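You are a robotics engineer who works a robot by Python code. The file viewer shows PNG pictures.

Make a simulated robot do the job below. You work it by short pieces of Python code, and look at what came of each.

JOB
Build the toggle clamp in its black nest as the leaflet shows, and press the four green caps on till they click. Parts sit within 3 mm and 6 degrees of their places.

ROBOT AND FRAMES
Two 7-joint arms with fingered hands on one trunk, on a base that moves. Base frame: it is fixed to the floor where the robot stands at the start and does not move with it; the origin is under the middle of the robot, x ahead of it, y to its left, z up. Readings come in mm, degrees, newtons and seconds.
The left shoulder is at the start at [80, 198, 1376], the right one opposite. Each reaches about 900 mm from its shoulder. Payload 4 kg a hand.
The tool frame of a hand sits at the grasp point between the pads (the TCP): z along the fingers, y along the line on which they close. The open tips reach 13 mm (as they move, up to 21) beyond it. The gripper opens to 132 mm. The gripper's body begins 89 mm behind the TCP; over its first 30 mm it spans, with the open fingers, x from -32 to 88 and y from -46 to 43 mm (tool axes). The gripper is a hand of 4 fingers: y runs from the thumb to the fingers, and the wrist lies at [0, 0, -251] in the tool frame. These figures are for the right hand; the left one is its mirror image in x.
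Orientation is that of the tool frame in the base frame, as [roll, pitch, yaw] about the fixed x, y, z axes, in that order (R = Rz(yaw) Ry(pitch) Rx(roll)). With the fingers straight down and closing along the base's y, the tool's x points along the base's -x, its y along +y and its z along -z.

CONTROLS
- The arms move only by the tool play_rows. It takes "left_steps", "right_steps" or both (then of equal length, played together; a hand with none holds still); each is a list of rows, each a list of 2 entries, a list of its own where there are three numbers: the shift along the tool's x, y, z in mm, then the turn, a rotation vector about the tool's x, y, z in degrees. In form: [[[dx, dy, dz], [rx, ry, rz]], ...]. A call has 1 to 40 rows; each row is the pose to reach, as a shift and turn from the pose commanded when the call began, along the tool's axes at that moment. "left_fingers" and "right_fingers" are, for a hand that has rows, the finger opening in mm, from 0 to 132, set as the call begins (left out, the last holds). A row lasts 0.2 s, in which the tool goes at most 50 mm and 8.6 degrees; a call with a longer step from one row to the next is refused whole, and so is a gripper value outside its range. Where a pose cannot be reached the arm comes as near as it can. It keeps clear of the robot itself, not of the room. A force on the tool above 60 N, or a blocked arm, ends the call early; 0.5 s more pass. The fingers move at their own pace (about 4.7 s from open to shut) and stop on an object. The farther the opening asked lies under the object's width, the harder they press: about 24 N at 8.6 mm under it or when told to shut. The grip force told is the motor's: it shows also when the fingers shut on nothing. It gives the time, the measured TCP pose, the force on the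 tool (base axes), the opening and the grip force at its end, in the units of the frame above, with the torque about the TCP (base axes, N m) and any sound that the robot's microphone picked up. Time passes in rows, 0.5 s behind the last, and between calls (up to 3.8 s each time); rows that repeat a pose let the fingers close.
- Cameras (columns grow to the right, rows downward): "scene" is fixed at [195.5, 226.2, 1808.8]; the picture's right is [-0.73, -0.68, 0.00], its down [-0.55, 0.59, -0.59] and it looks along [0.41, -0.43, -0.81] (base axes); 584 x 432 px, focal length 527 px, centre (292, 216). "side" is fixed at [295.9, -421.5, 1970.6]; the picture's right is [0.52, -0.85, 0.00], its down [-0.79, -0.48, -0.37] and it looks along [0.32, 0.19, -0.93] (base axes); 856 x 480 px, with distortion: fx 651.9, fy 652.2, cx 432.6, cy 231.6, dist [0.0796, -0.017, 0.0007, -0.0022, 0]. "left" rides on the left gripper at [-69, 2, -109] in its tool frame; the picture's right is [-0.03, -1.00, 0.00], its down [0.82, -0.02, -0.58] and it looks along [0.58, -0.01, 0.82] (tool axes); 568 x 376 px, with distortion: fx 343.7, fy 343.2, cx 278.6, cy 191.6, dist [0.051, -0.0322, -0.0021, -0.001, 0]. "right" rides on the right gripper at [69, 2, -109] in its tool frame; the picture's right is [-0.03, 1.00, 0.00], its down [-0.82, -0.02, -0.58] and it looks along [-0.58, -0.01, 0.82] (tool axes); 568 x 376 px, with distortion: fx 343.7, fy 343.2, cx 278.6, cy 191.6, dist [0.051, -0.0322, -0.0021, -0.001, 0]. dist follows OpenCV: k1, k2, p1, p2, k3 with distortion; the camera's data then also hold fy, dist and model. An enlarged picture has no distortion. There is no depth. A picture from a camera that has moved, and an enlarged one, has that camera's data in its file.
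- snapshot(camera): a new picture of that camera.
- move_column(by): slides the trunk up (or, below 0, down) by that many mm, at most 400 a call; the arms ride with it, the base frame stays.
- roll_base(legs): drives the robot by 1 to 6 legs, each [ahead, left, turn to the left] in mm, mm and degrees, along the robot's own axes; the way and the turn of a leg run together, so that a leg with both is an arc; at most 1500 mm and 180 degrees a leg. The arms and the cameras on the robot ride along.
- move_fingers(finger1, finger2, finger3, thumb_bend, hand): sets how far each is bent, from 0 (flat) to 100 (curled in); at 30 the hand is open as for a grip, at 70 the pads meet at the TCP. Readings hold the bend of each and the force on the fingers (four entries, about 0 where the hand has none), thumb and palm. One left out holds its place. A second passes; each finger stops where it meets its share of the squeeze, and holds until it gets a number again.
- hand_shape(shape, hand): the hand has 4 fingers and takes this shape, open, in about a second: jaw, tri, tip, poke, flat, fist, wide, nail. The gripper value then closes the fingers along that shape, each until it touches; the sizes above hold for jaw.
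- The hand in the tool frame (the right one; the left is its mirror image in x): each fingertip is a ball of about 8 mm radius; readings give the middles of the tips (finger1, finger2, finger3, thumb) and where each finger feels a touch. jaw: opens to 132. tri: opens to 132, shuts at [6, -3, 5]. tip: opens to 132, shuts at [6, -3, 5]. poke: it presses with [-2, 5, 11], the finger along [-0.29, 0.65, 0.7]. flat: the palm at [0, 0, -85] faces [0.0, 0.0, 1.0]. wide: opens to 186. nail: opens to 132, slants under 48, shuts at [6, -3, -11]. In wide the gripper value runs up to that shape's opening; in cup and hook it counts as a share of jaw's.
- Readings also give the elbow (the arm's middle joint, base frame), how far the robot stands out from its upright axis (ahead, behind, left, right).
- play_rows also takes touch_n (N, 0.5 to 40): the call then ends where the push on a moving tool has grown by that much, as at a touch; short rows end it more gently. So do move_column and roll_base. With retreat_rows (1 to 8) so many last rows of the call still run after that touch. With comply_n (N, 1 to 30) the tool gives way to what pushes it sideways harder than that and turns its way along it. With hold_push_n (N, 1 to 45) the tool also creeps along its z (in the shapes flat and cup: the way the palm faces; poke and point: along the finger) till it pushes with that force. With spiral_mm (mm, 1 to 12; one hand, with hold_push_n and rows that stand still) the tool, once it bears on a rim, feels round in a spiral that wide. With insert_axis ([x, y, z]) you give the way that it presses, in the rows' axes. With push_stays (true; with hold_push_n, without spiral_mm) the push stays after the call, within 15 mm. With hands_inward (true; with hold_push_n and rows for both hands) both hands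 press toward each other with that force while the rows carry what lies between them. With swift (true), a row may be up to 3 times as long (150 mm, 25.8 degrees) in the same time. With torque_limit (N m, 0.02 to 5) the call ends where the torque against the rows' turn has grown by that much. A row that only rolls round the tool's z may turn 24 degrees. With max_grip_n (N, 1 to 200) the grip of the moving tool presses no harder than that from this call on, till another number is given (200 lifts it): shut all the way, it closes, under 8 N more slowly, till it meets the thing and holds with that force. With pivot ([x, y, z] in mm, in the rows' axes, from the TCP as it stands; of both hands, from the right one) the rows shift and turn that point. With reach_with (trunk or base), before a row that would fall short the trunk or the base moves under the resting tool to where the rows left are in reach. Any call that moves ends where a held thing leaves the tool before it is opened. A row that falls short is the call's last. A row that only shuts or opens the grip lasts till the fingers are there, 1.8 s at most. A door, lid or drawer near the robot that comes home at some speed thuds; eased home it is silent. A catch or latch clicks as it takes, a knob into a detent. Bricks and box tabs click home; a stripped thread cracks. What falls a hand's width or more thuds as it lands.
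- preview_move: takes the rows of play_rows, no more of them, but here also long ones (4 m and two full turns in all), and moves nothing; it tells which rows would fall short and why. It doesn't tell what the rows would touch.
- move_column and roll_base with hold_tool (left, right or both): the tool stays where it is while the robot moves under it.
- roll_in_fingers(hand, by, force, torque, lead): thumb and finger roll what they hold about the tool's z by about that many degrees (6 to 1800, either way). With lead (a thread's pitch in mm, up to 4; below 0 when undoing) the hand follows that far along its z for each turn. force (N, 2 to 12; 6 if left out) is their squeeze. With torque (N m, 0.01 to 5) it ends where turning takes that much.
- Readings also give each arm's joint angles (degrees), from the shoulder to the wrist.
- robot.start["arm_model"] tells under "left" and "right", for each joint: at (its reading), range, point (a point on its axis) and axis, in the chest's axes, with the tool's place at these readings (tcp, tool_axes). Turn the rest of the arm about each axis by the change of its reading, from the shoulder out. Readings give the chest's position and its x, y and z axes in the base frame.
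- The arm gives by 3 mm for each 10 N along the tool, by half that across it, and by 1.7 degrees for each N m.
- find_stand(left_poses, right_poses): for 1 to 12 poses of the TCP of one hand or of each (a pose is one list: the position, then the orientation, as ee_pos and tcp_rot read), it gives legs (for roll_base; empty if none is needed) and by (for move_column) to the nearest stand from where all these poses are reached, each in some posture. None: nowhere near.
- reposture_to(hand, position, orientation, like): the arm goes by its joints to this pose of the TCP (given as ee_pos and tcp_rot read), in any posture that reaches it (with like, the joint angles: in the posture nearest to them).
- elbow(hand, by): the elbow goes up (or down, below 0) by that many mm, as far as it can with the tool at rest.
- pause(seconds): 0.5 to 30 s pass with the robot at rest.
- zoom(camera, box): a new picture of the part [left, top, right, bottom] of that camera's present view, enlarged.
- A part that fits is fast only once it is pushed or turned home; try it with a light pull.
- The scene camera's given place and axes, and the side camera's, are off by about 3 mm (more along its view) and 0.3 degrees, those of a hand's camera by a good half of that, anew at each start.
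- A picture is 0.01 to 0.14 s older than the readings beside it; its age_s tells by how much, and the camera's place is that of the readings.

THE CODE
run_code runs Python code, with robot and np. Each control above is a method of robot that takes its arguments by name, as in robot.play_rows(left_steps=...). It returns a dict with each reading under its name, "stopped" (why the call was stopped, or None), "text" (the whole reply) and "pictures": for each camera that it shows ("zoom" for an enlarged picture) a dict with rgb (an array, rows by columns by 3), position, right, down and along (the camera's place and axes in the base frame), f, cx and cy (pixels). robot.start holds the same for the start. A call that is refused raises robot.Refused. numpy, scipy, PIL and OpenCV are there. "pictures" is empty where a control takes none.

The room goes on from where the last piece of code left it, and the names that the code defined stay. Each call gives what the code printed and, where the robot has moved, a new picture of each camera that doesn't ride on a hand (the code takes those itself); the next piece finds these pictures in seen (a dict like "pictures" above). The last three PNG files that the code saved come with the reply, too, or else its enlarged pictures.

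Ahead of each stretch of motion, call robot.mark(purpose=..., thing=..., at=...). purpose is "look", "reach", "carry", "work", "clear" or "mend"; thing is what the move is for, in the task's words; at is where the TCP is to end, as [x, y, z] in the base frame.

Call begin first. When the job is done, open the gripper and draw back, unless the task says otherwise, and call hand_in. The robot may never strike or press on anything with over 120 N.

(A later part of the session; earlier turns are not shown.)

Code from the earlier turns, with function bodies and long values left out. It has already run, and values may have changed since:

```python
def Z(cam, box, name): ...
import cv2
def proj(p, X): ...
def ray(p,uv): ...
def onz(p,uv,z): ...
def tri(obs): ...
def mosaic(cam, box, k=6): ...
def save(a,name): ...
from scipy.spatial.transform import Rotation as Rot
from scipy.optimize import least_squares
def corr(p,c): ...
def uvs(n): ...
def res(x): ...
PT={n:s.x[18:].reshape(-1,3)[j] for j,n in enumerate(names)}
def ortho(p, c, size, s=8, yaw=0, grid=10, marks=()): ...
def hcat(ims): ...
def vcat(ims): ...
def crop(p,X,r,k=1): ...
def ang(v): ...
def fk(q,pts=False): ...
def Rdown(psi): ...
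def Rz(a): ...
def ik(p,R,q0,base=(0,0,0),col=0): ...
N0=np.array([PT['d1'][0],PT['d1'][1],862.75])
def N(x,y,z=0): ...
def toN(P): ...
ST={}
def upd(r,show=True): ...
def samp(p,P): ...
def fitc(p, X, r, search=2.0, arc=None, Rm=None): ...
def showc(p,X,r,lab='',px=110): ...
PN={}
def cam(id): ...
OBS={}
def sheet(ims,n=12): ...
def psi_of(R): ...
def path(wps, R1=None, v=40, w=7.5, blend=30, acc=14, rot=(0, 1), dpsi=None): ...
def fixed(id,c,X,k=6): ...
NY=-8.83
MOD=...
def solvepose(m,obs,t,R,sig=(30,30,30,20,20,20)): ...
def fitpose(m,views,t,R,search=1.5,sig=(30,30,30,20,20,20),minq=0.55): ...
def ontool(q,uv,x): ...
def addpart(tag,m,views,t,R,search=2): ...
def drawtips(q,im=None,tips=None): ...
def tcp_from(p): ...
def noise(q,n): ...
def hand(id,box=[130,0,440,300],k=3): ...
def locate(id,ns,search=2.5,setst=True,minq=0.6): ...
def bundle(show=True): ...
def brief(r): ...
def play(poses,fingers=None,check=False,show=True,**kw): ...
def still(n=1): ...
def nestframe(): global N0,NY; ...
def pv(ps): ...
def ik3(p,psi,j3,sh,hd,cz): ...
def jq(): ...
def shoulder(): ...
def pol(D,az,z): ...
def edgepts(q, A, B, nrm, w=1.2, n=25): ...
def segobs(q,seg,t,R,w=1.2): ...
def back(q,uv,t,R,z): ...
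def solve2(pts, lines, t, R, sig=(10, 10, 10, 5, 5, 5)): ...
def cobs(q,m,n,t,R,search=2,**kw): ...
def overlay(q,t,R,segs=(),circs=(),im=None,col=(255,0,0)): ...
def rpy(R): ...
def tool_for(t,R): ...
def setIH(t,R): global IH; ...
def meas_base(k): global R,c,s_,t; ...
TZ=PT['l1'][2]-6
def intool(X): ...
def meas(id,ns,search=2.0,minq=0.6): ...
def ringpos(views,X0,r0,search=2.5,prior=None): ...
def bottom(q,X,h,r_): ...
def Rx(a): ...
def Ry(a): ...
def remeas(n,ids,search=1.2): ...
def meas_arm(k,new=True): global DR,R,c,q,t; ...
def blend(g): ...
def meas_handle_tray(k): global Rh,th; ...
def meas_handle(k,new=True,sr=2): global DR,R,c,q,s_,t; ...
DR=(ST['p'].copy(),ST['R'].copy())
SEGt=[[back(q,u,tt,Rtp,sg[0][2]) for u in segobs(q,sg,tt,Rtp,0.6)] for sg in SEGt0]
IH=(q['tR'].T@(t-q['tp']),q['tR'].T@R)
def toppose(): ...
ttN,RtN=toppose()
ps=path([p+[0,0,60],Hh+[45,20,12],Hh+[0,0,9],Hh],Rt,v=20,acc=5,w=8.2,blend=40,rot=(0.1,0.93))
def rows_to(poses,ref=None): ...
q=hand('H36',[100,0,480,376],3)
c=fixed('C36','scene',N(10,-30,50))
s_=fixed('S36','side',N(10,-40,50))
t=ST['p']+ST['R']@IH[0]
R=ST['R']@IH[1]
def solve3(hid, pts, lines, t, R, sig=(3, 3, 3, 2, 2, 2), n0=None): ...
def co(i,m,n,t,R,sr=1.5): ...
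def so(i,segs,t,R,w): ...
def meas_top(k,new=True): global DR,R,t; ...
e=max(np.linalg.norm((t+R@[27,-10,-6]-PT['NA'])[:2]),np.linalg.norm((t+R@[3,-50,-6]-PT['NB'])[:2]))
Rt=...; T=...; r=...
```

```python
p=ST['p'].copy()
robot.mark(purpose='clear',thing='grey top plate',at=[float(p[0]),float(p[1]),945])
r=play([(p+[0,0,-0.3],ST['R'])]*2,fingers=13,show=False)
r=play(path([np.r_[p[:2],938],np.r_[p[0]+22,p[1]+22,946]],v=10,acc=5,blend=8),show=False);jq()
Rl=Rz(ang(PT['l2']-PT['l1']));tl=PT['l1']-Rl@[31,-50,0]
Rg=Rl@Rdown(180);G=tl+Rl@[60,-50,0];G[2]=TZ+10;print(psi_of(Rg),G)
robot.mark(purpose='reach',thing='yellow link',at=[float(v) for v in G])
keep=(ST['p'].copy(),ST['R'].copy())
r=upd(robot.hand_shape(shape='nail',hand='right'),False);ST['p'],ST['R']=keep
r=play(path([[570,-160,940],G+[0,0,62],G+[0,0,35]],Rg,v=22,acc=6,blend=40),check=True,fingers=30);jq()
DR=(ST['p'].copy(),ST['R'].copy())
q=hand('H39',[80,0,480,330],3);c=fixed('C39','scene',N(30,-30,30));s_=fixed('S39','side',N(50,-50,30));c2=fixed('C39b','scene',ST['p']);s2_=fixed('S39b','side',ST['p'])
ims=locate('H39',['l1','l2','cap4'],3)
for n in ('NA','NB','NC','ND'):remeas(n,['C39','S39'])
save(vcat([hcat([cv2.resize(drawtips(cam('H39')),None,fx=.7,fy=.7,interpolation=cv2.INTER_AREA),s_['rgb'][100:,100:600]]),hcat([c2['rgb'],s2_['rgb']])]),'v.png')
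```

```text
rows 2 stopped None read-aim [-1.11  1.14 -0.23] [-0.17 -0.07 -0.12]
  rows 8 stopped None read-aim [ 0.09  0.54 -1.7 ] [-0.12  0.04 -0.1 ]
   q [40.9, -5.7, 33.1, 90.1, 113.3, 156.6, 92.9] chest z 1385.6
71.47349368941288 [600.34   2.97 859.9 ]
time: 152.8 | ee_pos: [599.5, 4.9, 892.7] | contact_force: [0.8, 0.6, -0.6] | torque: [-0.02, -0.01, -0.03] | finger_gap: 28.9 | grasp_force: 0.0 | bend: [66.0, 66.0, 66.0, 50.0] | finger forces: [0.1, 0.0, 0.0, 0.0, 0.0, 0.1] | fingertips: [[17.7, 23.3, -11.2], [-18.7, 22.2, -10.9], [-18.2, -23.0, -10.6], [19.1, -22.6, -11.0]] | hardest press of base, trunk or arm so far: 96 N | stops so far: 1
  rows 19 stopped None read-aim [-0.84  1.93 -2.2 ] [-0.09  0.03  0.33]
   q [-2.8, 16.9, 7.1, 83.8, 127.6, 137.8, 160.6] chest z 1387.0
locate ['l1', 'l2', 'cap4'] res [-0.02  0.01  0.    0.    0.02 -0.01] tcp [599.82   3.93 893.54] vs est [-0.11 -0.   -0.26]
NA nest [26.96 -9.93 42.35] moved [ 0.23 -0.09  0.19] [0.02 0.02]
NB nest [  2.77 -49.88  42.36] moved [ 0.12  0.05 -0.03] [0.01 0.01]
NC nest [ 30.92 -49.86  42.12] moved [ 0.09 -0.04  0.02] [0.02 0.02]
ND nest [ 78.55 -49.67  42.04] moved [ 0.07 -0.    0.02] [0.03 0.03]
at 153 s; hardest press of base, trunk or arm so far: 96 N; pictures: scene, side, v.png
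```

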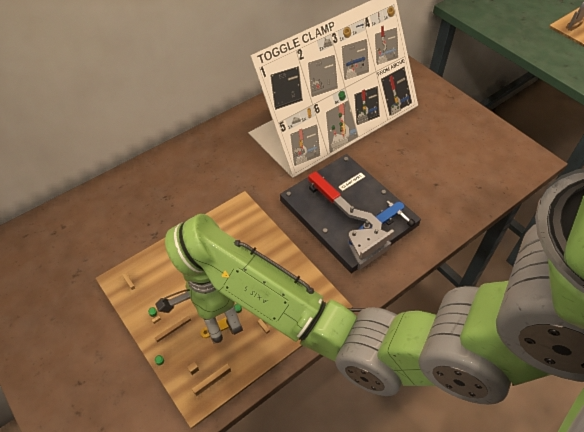

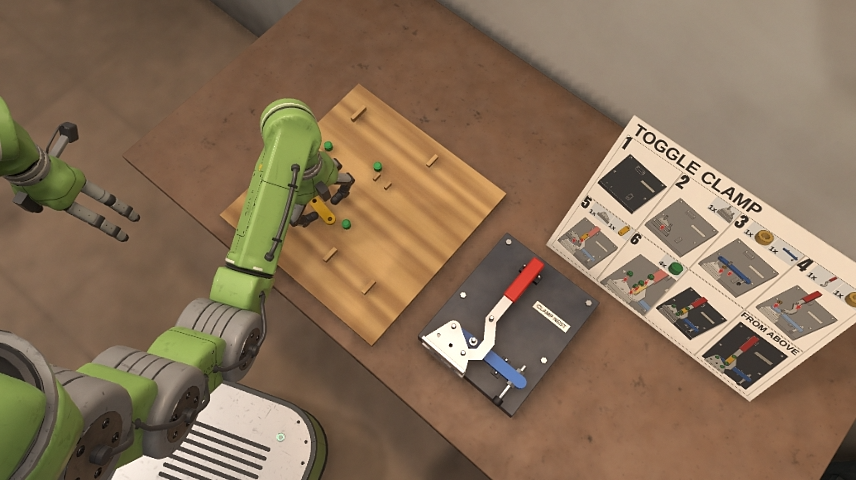

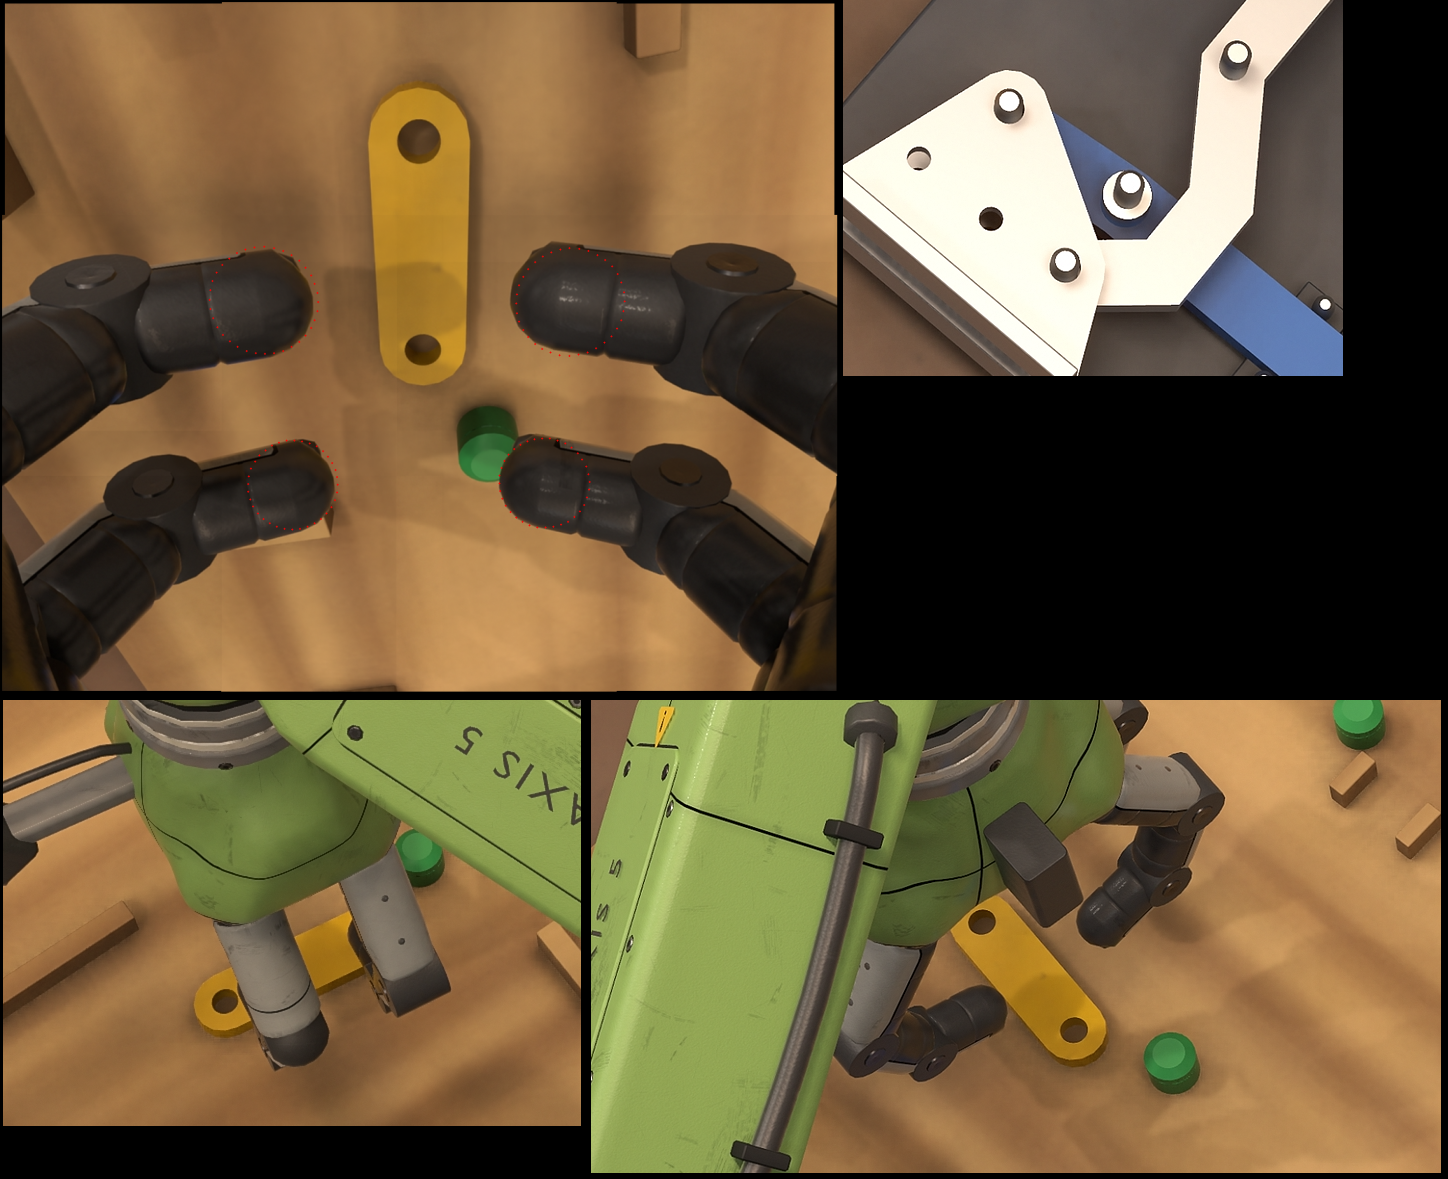

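```python
blend(0.75);G=tl+Rl@[61.5,-50,0];G[2]=TZ-2.3
r=play(path([G+[0,0,25],G+[0,0,3]],Rg,v=5,acc=3,blend=6,rot=(0,.5))+[(G+[0,0,z],Rg) for z in (1.7,0.5,-0.7,-1.8)],touch_n=2.5)
DR=(ST['p'].copy(),ST['R'].copy())
q=hand('H40',[130,0,440,330],3);ims=locate('H40',['l1','l2','cap4'],3)
print('off',Rl.T@(ST['p']-G),rpy(ST['R']@Rg.T))
save(hcat([cv2.resize(q['rgb'],None,fx=.6,fy=.6,interpolation=cv2.INTER_AREA),vcat(ims)]),'v.png')
```

```text
time: 155.9 | ee_pos: [597.4, 2.6, 847.9] | contact_force: [1.4, -0.8, 1.0] | torque: [0.01, -0.05, -0.01] | finger_gap: 28.9 | grasp_force: 0.0 | bend: [66.0, 66.0, 66.0, 50.0] | finger forces: [1.1, 0.0, 0.0, 0.0, 0.1, 0.0] | fingertips: [[17.7, 23.3, -11.2], [-18.7, 22.2, -10.9], [-18.2, -23.0, -10.6], [19.1, -22.6, -11.0]] | touch: [[18.9, 18.2, -2.4], -, -, -] | hardest press of base, trunk or arm so far: 96 N | stops so far: 1
  rows 14 stopped None read-aim [-2.46  1.06  2.1 ] [-0.13 -0.06 -0.17]
locate ['l1', 'l2', 'cap4'] res [ 0.02 -0.01 -0.   -0.01 -0.01  0.02] tcp [599.7    1.58 847.  ] vs est [ 0.21 -0.12  0.88]
off [ 0.01 -0.16 -0.6 ] [-0.04 -0.02 -0.12]
at 156 s; hardest press of base, trunk or arm so far: 96 N; pictures: scene, side, v.png
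```

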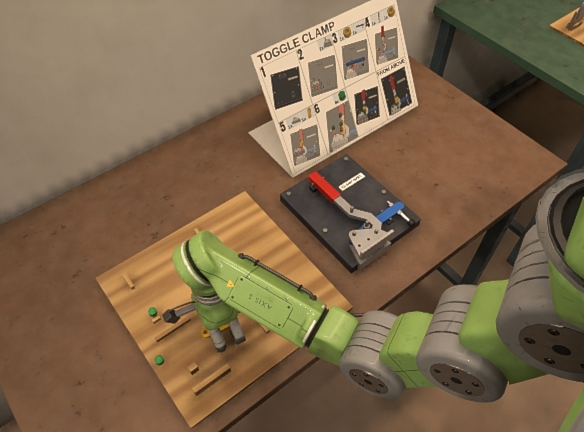

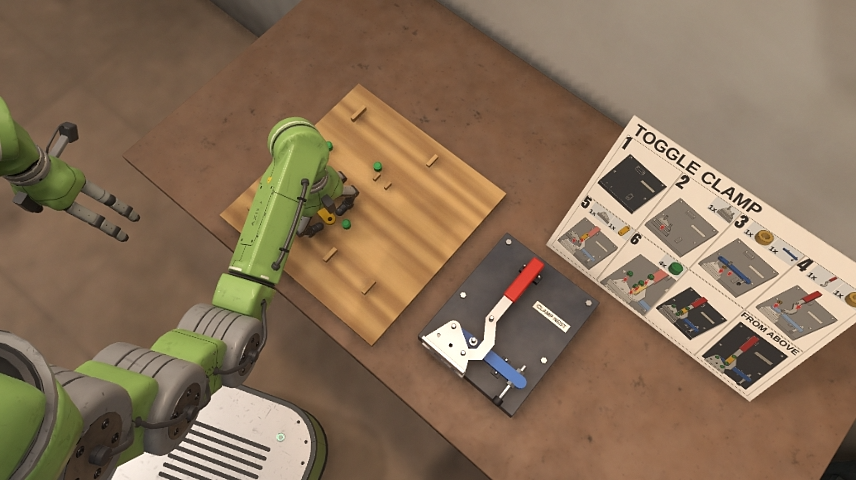

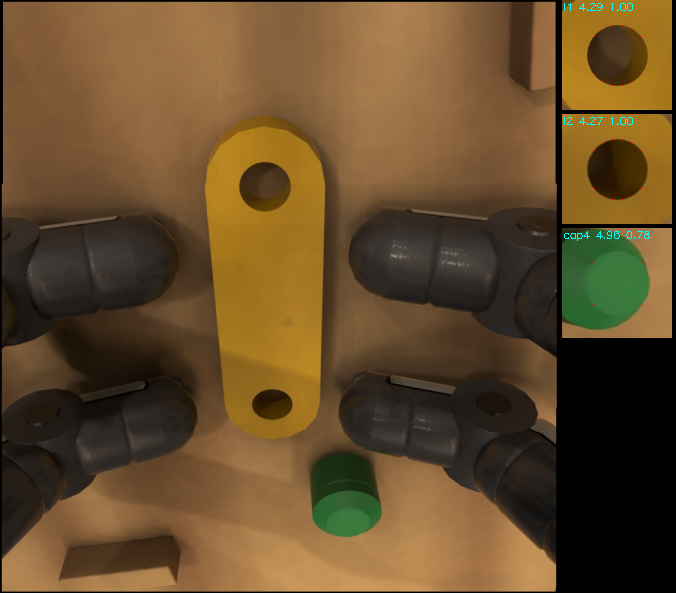

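```python
r=play(still(6),fingers=0,max_grip_n=6,hold_push_n=3)
q=hand('H41',[130,0,440,330],3);ims=locate('H41',['cap4'],3,setst=False);q=cam('H41')
SEGl=[[(31,-40,0),(38,-40,0)],[(31,-60,0),(38,-60,0)],[(58,-40,0),(72,-40,0)],[(58,-60,0),(72,-60,0)]]
t,R=solve2(cobs(q,'link','C',tl,Rl)+cobs(q,'link','D',tl,Rl),[(q,sg,segobs(q,sg,tl,Rl,1.2)) for sg in SEGl],tl,Rl,sig=(2,2,1,2,1,2))
print(Rl.T@(t+R@[55,-50,0]-tl)-[55,-50,0],rpy(Rl.T@R))
save(cv2.resize(overlay(q,t,R,SEGl,MOD['link'].values()),None,fx=.7,fy=.7,interpolation=cv2.INTER_AREA),'v.png')
```

```text
time: 158.0 | ee_pos: [598.1, 2.7, 845.7] | contact_force: [-0.3, -0.5, 2.8] | mean force: [-0.13, -0.07, 2.74] | torque: [0.0, -0.02, -0.01] | finger_gap: 17.5 | grasp_force: 6.5 | bend: [72.0, 72.0, 71.0, 54.0] | finger forces: [3.5, 3.6, 4.8, 0.1, 3.0, 0.0] | fingertips: [[18.3, 14.6, -11.7], [-18.4, 15.2, -11.9], [-18.3, -15.9, -12.5], [19.1, -17.7, -11.4]] | touch: [[17.6, 10.3, -8.3], [-17.0, 9.0, -10.2], [-17.7, -10.6, -9.1], [18.7, -11.0, -10.2]] | hardest press of base, trunk or arm so far: 96 N | stops so far: 1
  rows 6 stopped None read-aim [-1.6   1.12 -1.3 ] [-0.15  0.09 -0.06]
locate ['cap4'] res [ 0. -0.] tcp [599.78   1.44 845.81] vs est [ 0.32 -0.31  0.11]
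  C r=4.30 q=1.00  D r=4.28 q=1.00  res [ 0.98  0.01  0.01 -0.02  1.14  1.24 -0.07  0.01 -0.32 -0.11  0.11  0.19] sd [0.33 0.24 1.43 0.88 0.99 0.19]
[-1.55 -0.82  2.38] [-1.34  2.13 -0.7 ]
at 158 s; hardest press of base, trunk or arm so far: 96 N; pictures: scene, side, v.png
```

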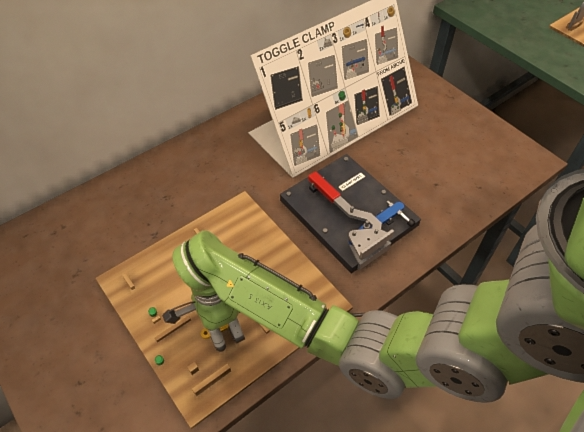

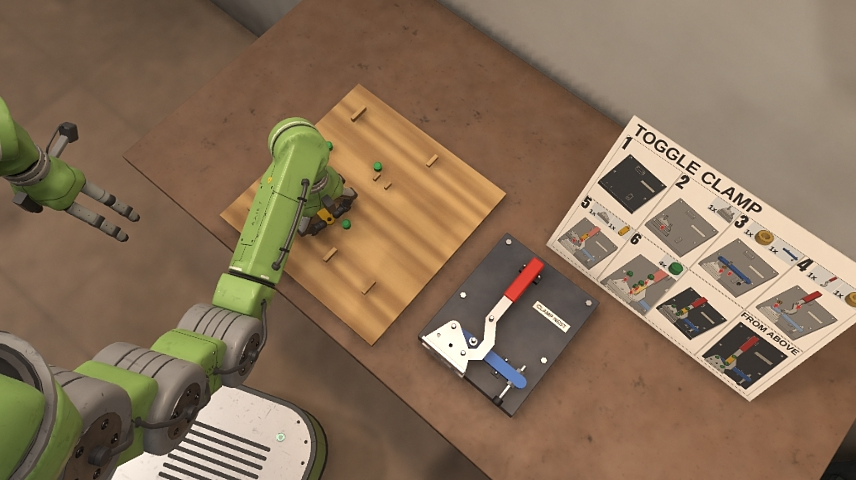

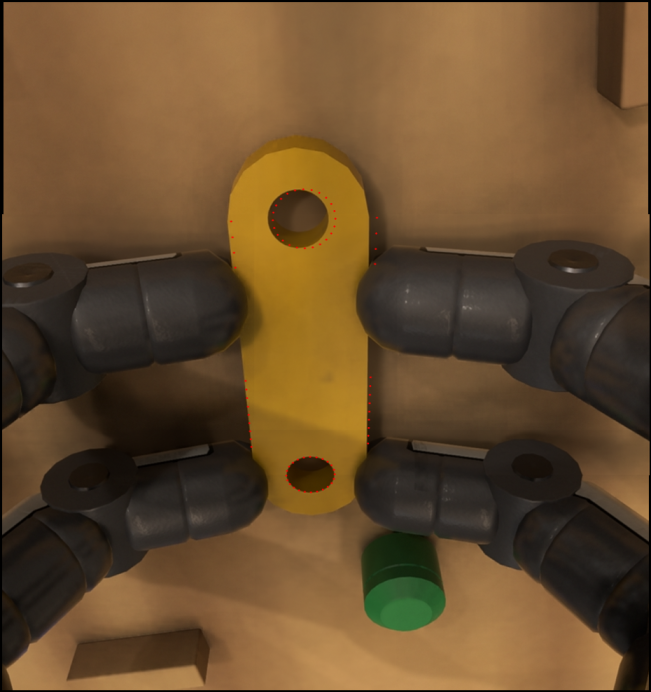

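```python
def linkpose():
    R_=Rz(ang(PT['ND']-PT['NC']));m=(PT['NC']+PT['ND'])/2;return np.r_[m[:2],N0[2]+32.7]-R_@[55,-50,0],R_
def link_in(q,t,R):
    t,R=solve2(cobs(q,'link','C',t,R,3)+cobs(q,'link','D',t,R,3),[],t,R,sig=(2,2,1,.3,1,2))
    return solve2(cobs(q,'link','C',t,R)+cobs(q,'link','D',t,R),[(q,sg,segobs(q,sg,t,R,.8)) for sg in SEGl],t,R,sig=(3,3,3,3,2,2))
t,R=link_in(q,tl,Rl);print(Rl.T@(t+R@[55,-50,0]-tl)-[55,-50,0],rpy(Rl.T@R))
IH=(q['tR'].T@(t-q['tp']),q['tR'].T@R)
tlN,RlN=linkpose();T,Rt=tool_for(tlN,RlN)
robot.mark(purpose='carry',thing='yellow link onto the pins of the arm and the handle',at=[float(v) for v in T])
p=ST['p'].copy()
r=play([(p+[0,0,z],ST['R']) for z in (3,9,17,25,33,40)])
q=hand('H42',[130,0,440,330],3)
t,R=link_in(q,q['tp']+q['tR']@IH[0],q['tR']@IH[1]);IH2=(q['tR'].T@(t-q['tp']),q['tR'].T@R)
print('middle in tool',IH[0]+IH[1]@[55,-50,0],IH2[0]+IH2[1]@[55,-50,0],rpy(Rl.T@R))
save(cv2.resize(overlay(q,t,R,SEGl,MOD['link'].values()),None,fx=.6,fy=.6,interpolation=cv2.INTER_AREA),'v.png')
```

```text
C r=4.30 q=1.00  D r=4.28 q=1.00  res [ 0.  0. -0. -0.] sd [0.11 0.2  0.84 0.29 0.61 0.1 ]
  C r=4.30 q=1.00  D r=4.27 q=1.00  res [ 0.   -0.01  0.01  0.01 -0.02  0.01  0.01  0.01  0.02  0.03 -0.01 -0.02] sd [0.07 0.15 1.44 0.5  1.42 0.07]
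[-0.61 -1.28  0.64] [-0.35  0.46  0.32]
time: 159.5 | ee_pos: [599.6, 1.9, 885.1] | contact_force: [0.1, 0.2, -0.7] | torque: [-0.04, 0.0, -0.03] | finger_gap: 16.1 | grasp_force: 5.7 | bend: [72.0, 72.0, 71.0, 54.0] | finger forces: [1.5, 2.3, 3.0, 0.1, 1.1, 0.0] | fingertips: [[18.7, 13.9, -12.0], [-18.1, 15.6, -10.7], [-18.3, -15.9, -12.5], [18.9, -15.4, -12.4]] | touch: [[14.4, 10.2, -3.7], [-15.2, 9.8, -5.3], [-15.1, -10.6, -5.1], [22.9, -11.4, -4.8]] | hardest press of base, trunk or arm so far: 96 N | stops so far: 1
  rows 6 stopped None read-aim [ 0.14  0.15 -0.6 ] [-0.16 -0.02 -0.05]
  C r=4.11 q=1.00  D r=4.19 q=0.99  res [ 0.   -0.   -0.    0.01] sd [0.11 0.2  0.98 0.3  0.71 0.1 ]
  C r=4.21 q=1.00  D r=4.31 q=0.92  res [-0.04  0.   -0.    0.   -0.03 -0.02 -0.    0.01 -0.01  0.03 -0.03 -0.  ] sd [0.08 0.17 1.61 0.44 1.45 0.07]
middle in tool [  7.22  -1.25 -10.7 ] [ 7.55 -1.34 -6.76] [ 1.55 -0.53  0.85]
at 160 s; hardest press of base, trunk or arm so far: 96 N; pictures: scene, side, v.png
```

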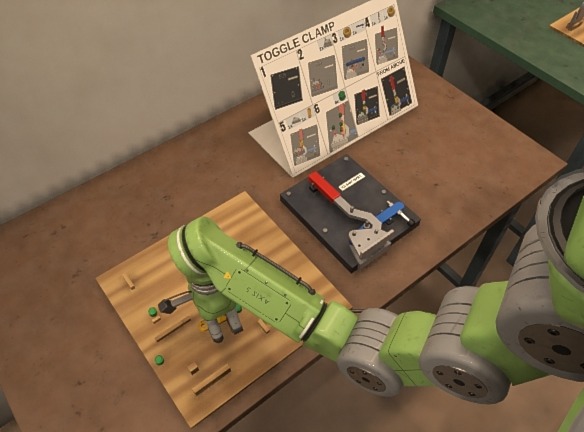

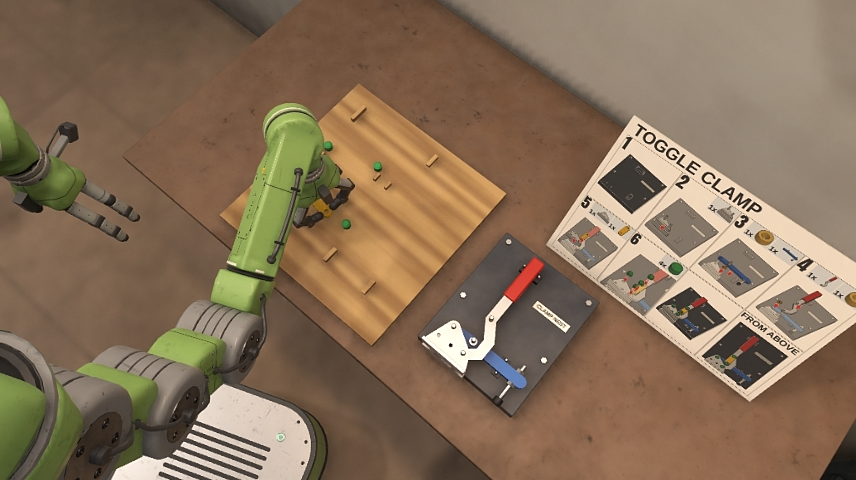

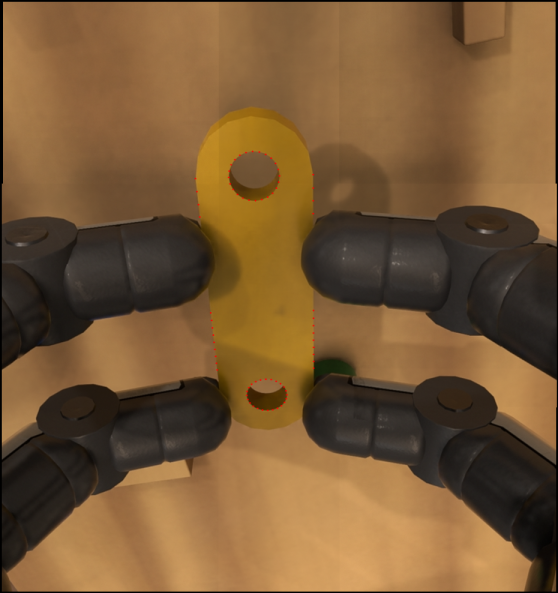

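```python
IH=(IH2[0]+IH2[1]@[55,-50,0],ST['R'].T@Rz(rpy(R)[2]));IH=(IH[0]-IH[1]@[55,-50,0],IH[1])
T,Rt=tool_for(tlN,RlN);Hh=T+[0,0,23];print(T)
p=ST['p'].copy()
r=play(path([p+[0,-25,28],Hh+[12,60,16],Hh+[0,0,9],Hh],Rt,v=22,acc=4,blend=40,rot=(0.05,0.85)),check=True);jq()
q=hand('H43',[100,0,480,330],3);c=fixed('C43','scene',N(45,-45,45));s_=fixed('S43','side',N(45,-50,45))
t=ST['p']+ST['R']@IH[0];R=ST['R']@IH[1]
save(hcat([cv2.resize(overlay(q,q['tp']+q['tR']@IH[0],q['tR']@IH[1],SEGl,MOD['link'].values()),None,fx=.8,fy=.8,interpolation=cv2.INTER_AREA),vcat([overlay(c,t,R,SEGl,MOD['link'].values()),overlay(s_,t,R,SEGl,MOD['link'].values())[60:420,130:720]])]),'v.png')
```

```text
[ 557.9  -362.27  891.27]
time: 164.6 | ee_pos: [556.8, -362.9, 913.2] | contact_force: [-0.1, -0.1, -1.4] | torque: [0.01, -0.02, 0.01] | finger_gap: 16.2 | grasp_force: 5.8 | bend: [72.0, 72.0, 71.0, 54.0] | finger forces: [1.5, 3.9, 4.1, 0.0, 1.1, 0.0] | fingertips: [[18.7, 13.9, -12.0], [-18.0, 14.4, -11.6], [-18.1, -16.0, -11.2], [18.3, -17.0, -11.1]] | touch: [[14.4, 7.9, -4.4], [-16.3, 8.9, -5.7], [-15.3, -10.9, -4.9], [23.1, -11.2, -4.1]] | hardest press of base, trunk or arm so far: 96 N | stops so far: 1
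  rows 23 stopped None read-aim [-1.1  -0.63 -1.07] [0.48 0.1  0.01]
   q [44.7, 11.4, 27.5, 67.6, 129.5, 135.7, 16.3] chest z 1384.9
at 165 s; hardest press of base, trunk or arm so far: 96 N; pictures: scene, side, v.png
```

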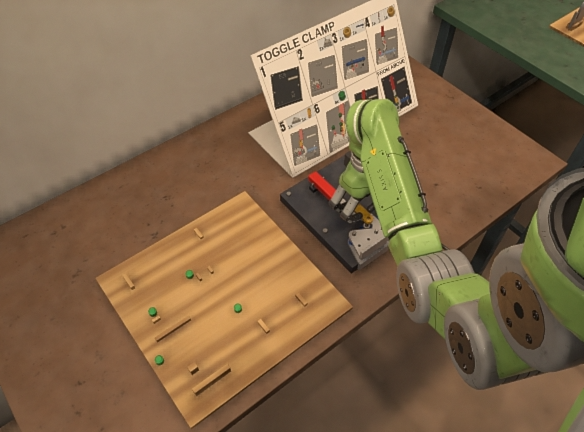

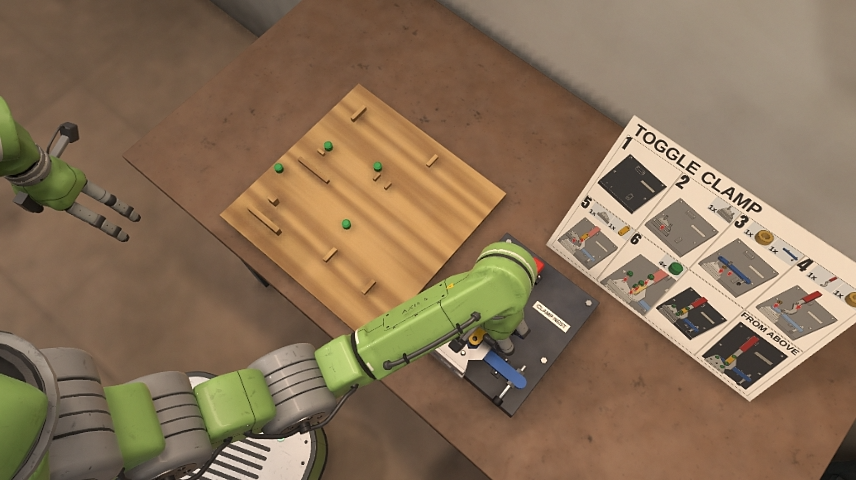

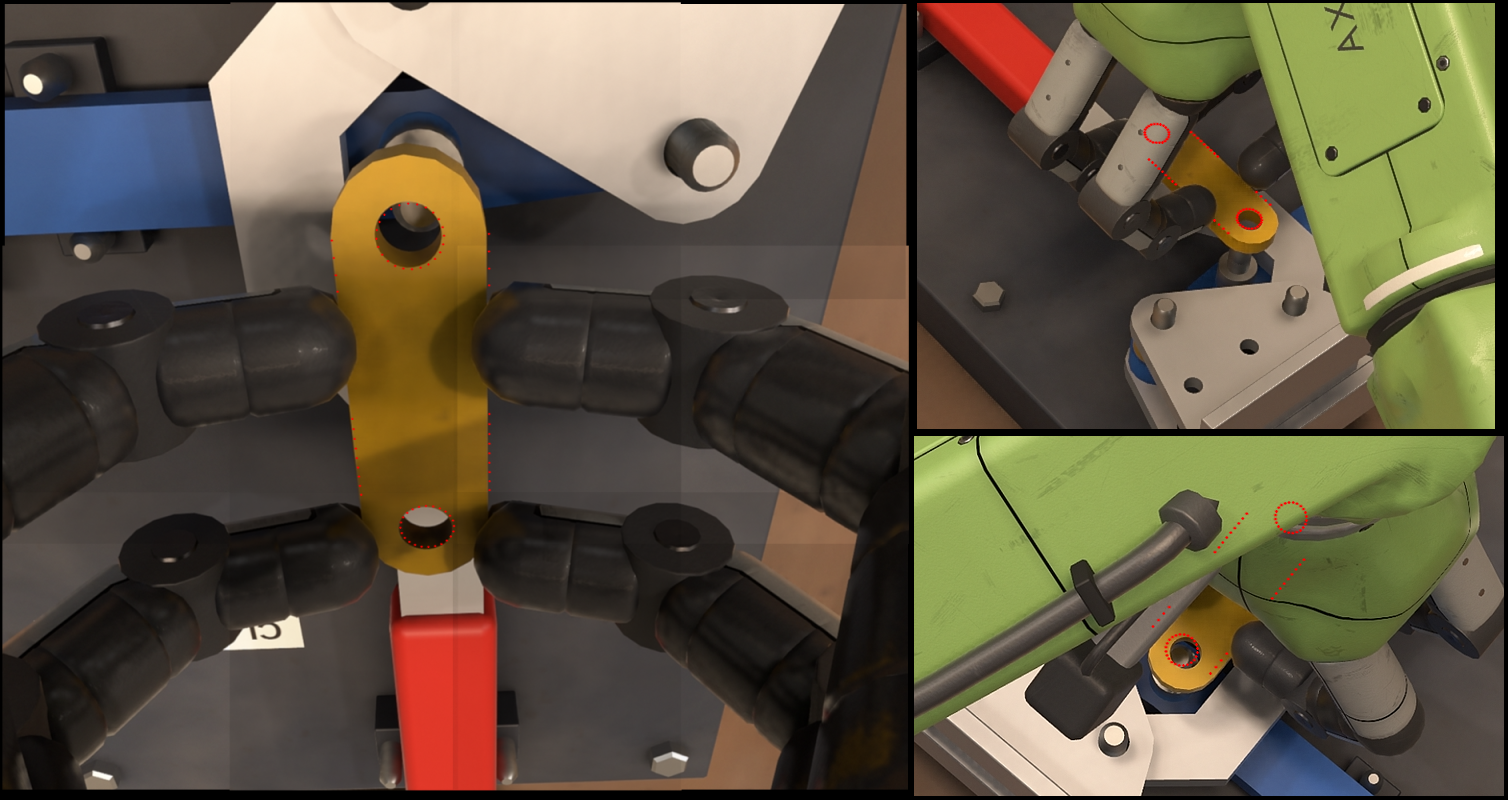

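```python
def meas_link(k,new=True):
    global t,R,DR
    DR=(ST['p'].copy(),ST['R'].copy())
    if new:hand('H'+k,[80,0,480,280],3);fixed('C'+k,'scene',N(45,-45,45));fixed('S'+k,'side',N(45,-50,45))
    n0=PN['H'+k].copy();ims=locate('H'+k,['NA','g1','g2','NB'],2.5)
    t=ST['p']+ST['R']@IH[0];R=ST['R']@IH[1]
    for w in (1.3,0.6):
        t,R=solve3('H'+k,co('H'+k,'link','C',t,R)+co('H'+k,'link','D',t,R)+co('C'+k,'link','C',t,R,2)+co('S'+k,'link','C',t,R,2),so('H'+k,SEGl,t,R,w)+so('C'+k,[[(50,-60,0),(68,-60,0)]],t,R,w),t,R,n0=n0)
    print('C',Rz(-NY)@(t+R@[31,-50,-6]-PT['NC']),'D',Rz(-NY)@(t+R@[79,-50,-6]-PT['ND']),'turn',rpy(RlN.T@R),'hand vs est',ST['p']-DR[0])
    setIH(t,R)
    save(hcat([cv2.resize(overlay(cam('C'+k),t,R,SEGl,MOD['link'].values())[120:370,170:420],None,fx=1.8,fy=1.8),cv2.resize(overlay(cam('S'+k),t,R,SEGl,MOD['link'].values())[150:400,280:530],None,fx=1.8,fy=1.8),cv2.resize(cam('H'+k)['rgb'],None,fx=.54,fy=.54,interpolation=cv2.INTER_AREA)]),'v.png')
meas_link('43',False)
blend(0.75);T,Rt=tool_for(tlN,RlN)
r=play(path([T+[0,0,17.3]],Rt,v=2.5,acc=2.5),touch_n=3,show=False)
meas_link('44')
```

```text
locate ['NA', 'g1', 'g2'] res [-0.    0.03  0.   -0.03 -0.   -0.  ] tcp [ 557.49 -363.46  912.81] vs est [ 0.14 -0.87 -0.93]
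  C r=4.25 q=1.00  D r=4.36 q=0.93  C r=4.25 q=0.98  C r=4.32 q=0.94
  res [ 0.   -0.03 -0.01  0.01  0.   -0.04 -0.05 -0.04  0.09  0.03 -0.05 -0.01  0.05  0.02 -0.06 -0.03  0.02 -0.01  0.05  0.03 -0.   -0.01 -0.02  0.01] sd [0.09 0.07 0.86 0.92 0.25 0.07]
  C r=4.29 q=1.00  D r=4.30 q=0.98  C r=4.23 q=0.98  C r=4.31 q=0.93
  res [-0.   -0.02  0.01  0.01  0.01 -0.02 -0.06 -0.04  0.07  0.04 -0.03 -0.03  0.07  0.03 -0.07 -0.03  0.03 -0.    0.05  0.03 -0.   -0.01 -0.02  0.  ] sd [0.09 0.07 0.85 0.92 0.25 0.07]
C [ 0.02 -1.47  4.8 ] D [ 0.37 -1.59  6.22] turn [ 0.23 -1.6  -0.14] hand vs est [ 0.16 -0.9  -0.99]
  rows 3 stopped None read-aim [ 0.25 -0.17 -1.05] [-0.02 -0.38 -0.08]
locate ['NA', 'g1', 'g2'] res [-0.    0.01 -0.02 -0.01  0.03 -0.  ] tcp [ 558.49 -361.61  908.53] vs est [ 0.91  0.34 -0.27]
  C r=4.30 q=1.00  D r=4.30 q=0.91  C r=4.24 q=0.98  C r=4.31 q=0.93
  res [ 0.02 -0.03 -0.    0.02  0.01 -0.05 -0.03 -0.02  0.07  0.04 -0.04 -0.03  0.05  0.04 -0.05 -0.05  0.    0.01  0.03  0.02 -0.03  0.01  0.01  0.  ] sd [0.08 0.06 0.86 0.94 0.26 0.07]
  C r=4.30 q=1.00  D r=4.29 q=0.93  C r=4.24 q=0.96  C r=4.31 q=0.93
  res [ 0.03 -0.03  0.01  0.01  0.01 -0.04 -0.04 -0.02  0.07  0.06 -0.04 -0.04  0.06  0.03 -0.04 -0.04  0.02  0.    0.03  0.02 -0.03  0.01  0.01  0.  ] sd [0.08 0.06 0.86 0.94 0.26 0.07]
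C [0.71 0.71 1.22] D [1.09 0.55 1.53] turn [-0.48 -0.28 -0.19] hand vs est [ 0.93  0.35 -0.39]
at 165 s; hardest press of base, trunk or arm so far: 96 N; pictures: scene, side, v.png
```

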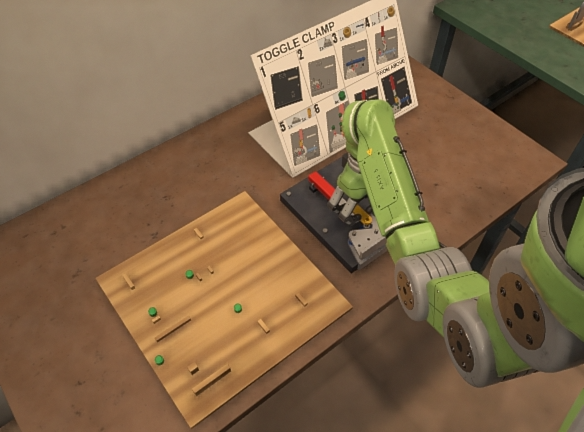

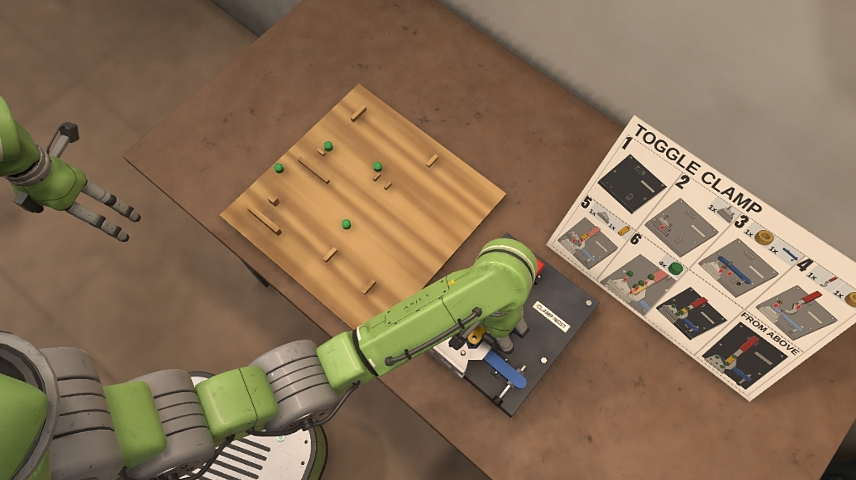

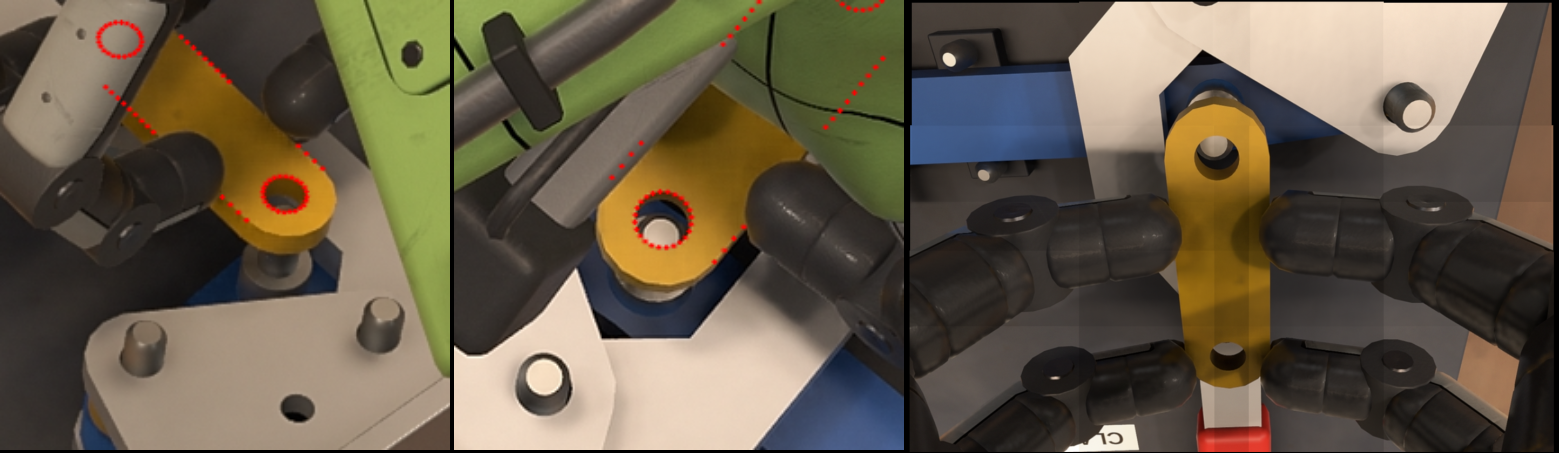

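```python
blend(0.7);T,Rt=tool_for(tlN,RlN@Rx(-0.3));T,Rt=tool_for(tlN,RlN)
r=play([(T+[0,0,z],Rt) for z in (16.7,16,15.1,14,12.7,11.2,9.5,7.6,5.7,3.9,2.3,1.0,0,-0.9)],touch_n=4)
meas_link('45')
```

```text
time: 168.4 | ee_pos: [556.6, -362.3, 891.6] | contact_force: [-0.4, 0.1, 1.4] | torque: [0.0, 0.04, 0.0] | finger_gap: 16.4 | grasp_force: 5.9 | bend: [72.0, 71.0, 71.0, 55.0] | finger forces: [2.5, 4.7, 4.9, 0.1, 2.0, 0.1] | fingertips: [[17.5, 15.5, -12.1], [-18.0, 14.4, -11.6], [-18.0, -15.4, -11.8], [19.6, -16.0, -11.7]] | touch: [[14.4, 9.4, -4.4], [-15.9, 9.8, -5.2], [-15.3, -9.7, -5.7], [22.3, -10.5, -5.3]] | hardest press of base, trunk or arm so far: 96 N | stops so far: 1
  rows 14 stopped None read-aim [-0.93 -0.25  0.87] [-0.01  0.1   0.31]
locate ['NA', 'g1', 'g2'] res [ 0.01 -0.03  0.01  0.   -0.02  0.03] tcp [ 557.55 -362.26  891.79] vs est [ 0.15 -0.17  0.93]
  C r=4.30 q=0.51  D r=4.45 q=0.33  C r=4.32 q=0.69  C r=4.39 q=0.62
  res [ 0.01 -0.05 -0.04  0.01  0.08  0.05 -0.08 -0.05  0.03  0.03 -0.03 -0.06 -0.03  0.09  0.03  0.   -0.01 -0.   -0.03  0.02] sd [0.1  0.07 1.07 1.29 0.66 0.1 ]
  C r=4.24 q=0.57  D r=4.43 q=0.36  C r=4.32 q=0.69  C r=4.40 q=0.64
  res [-0.02  0.07  0.02 -0.02 -0.06  0.03  0.08  0.04 -0.08 -0.07  0.03  0.03 -0.04 -0.04 -0.03  0.1   0.03 -0.03 -0.01 -0.01 -0.03  0.01] sd [0.1  0.07 1.04 1.26 0.65 0.09]
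C [ -0.06   0.19 -15.12] D [  0.31   0.29 -15.02] turn [-0.3  -0.03  0.12] hand vs est [ 0.2  -0.15  0.75]
at 168 s; hardest press of base, trunk or arm so far: 96 N; pictures: scene, side, v.png
```

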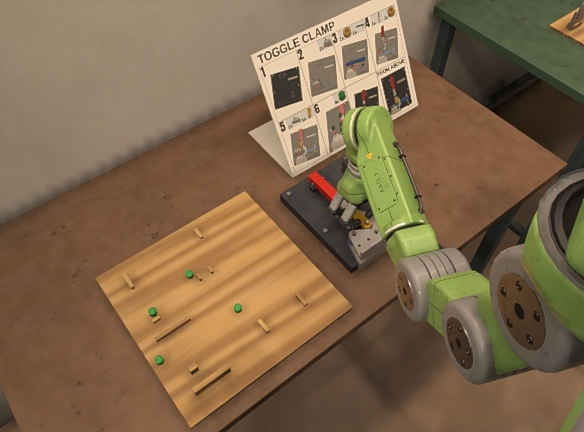

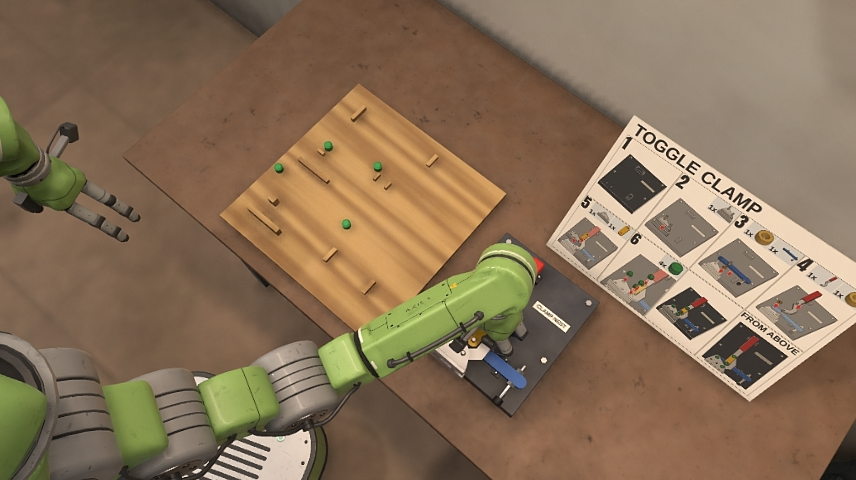

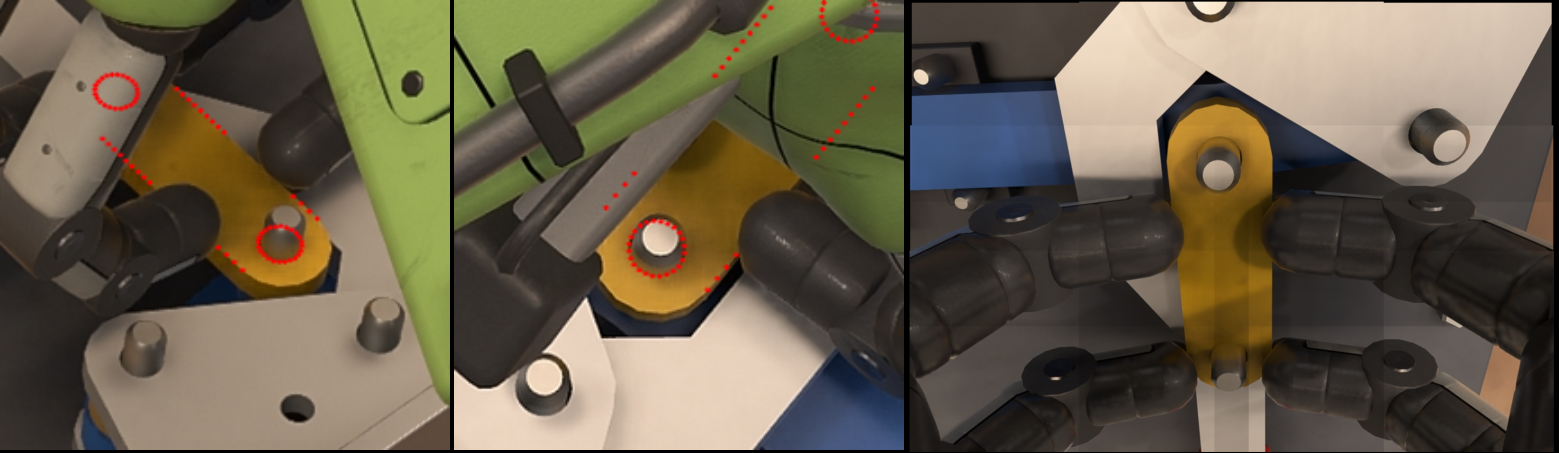

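```python
p=ST['p'].copy()
robot.mark(purpose='clear',thing='yellow link',at=[float(p[0]),float(p[1]),945])
r=play(still(2),fingers=27,max_grip_n=10,show=False);print(r['right_finger forces'],r['right_finger_gap'])
r=play(path([np.r_[p[:2],925],np.r_[p[0]+8,p[1]+40,948]],v=16,acc=6,blend=15),show=False)
def fing(show=True,**kw):
    keep=(ST['p'].copy(),ST['R'].copy());r=upd(robot.move_fingers(hand='right',**kw),False);ST['p'],ST['R']=keep
    if show:brief(r)
    return r
Rc_=Rdown(180+NY);G=np.r_[PT['cap4'][:2],TZ+16]-Rc_@[18,0,0]
robot.mark(purpose='reach',thing='first green cap',at=[float(v) for v in G])
r=fing(finger1=62,thumb_bend=62,finger2=18,finger3=18)
r=play(path([G+[0,-25,62],G+[0,0,32]],Rc_,v=28,acc=7,blend=40),check=True);jq()
DR=(ST['p'].copy(),ST['R'].copy())
q=hand('H46',[60,0,500,376],2.5);c=fixed('C46','scene',N(45,-40,30));s_=fixed('S46','side',N(50,-50,30))
ims=locate('H46',['cap4','cap2','cap1'],3)
for n in ('NA','NB','NC','ND'):remeas(n,['C46','S46'])
save(hcat([cv2.resize(drawtips(cam('H46')),None,fx=.7,fy=.7,interpolation=cv2.INTER_AREA),vcat([s_['rgb'][100:,100:600],hcat(ims)])]),'v.png')
```

```text
rows 2 stopped None read-aim [-1.79  0.34 -0.91] [ 0.16 -0.05  0.07]
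[0.0, 0.0, 0.1, 0.1, 0.0, 0.0] 26.3
  rows 8 stopped None read-aim [-2.49  0.24 -0.5 ] [ 0.12 -0.14  0.06]
time: 173.0 | ee_pos: [562.9, -322.2, 947.2] | contact_force: [0.9, 0.4, 0.0] | mean force: [-0.15, 0.09, 0.01] | torque: [-0.01, 0.01, -0.02] | finger_gap: 7.5 | grasp_force: 0.1 | bend: [71.0, 56.0, 56.0, 63.0] | finger forces: [0.0, 0.0, 0.1, 0.0, 0.0, 0.0] | fingertips: [[18.3, 13.2, -7.5], [-17.9, 35.5, -6.2], [-17.5, -35.2, -5.8], [18.1, -9.1, -7.7]] | hardest press of base, trunk or arm so far: 96 N | stops so far: 1
time: 176.5 | ee_pos: [618.2, -49.4, 898.0] | contact_force: [0.6, -0.3, 0.7] | torque: [-0.02, 0.04, 0.0] | finger_gap: 27.0 | grasp_force: 0.1 | bend: [62.0, 40.0, 41.0, 63.0] | finger forces: [0.0, 0.1, 0.1, 0.0, 0.0, 0.1] | fingertips: [[18.4, 21.0, 4.3], [-18.4, 57.1, 3.6], [-18.4, -54.7, 2.3], [19.5, -21.2, 6.4]] | hardest press of base, trunk or arm so far: 96 N | stops so far: 1
  rows 15 stopped None read-aim [-0.42  0.8   0.1 ] [ 0.13  0.18 -0.34]
   q [4.4, 13.2, 18.7, 74.2, 129.9, 134.8, 56.6] chest z 1385.4
locate ['cap4', 'cap2'] res [ 0.02  0.01 -0.02 -0.01] tcp [618.96 -49.58 896.78] vs est [ 0.55  0.22 -1.17]
NA nest [26.93 -9.94 42.38] moved [-0.02 -0.    0.03] [0. 0.]
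NB nest [  2.75 -49.89  42.38] moved [-0.02 -0.    0.01] [0.01 0.01]
NC nest [ 30.73 -49.85  42.22] moved [-0.19  0.05  0.1 ] [0.02 0.02]
ND nest [ 78.79 -49.65  42.02] moved [ 0.24 -0.02 -0.02] [0.01 0.01]
at 176 s; hardest press of base, trunk or arm so far: 96 N; pictures: scene, side, v.png
```

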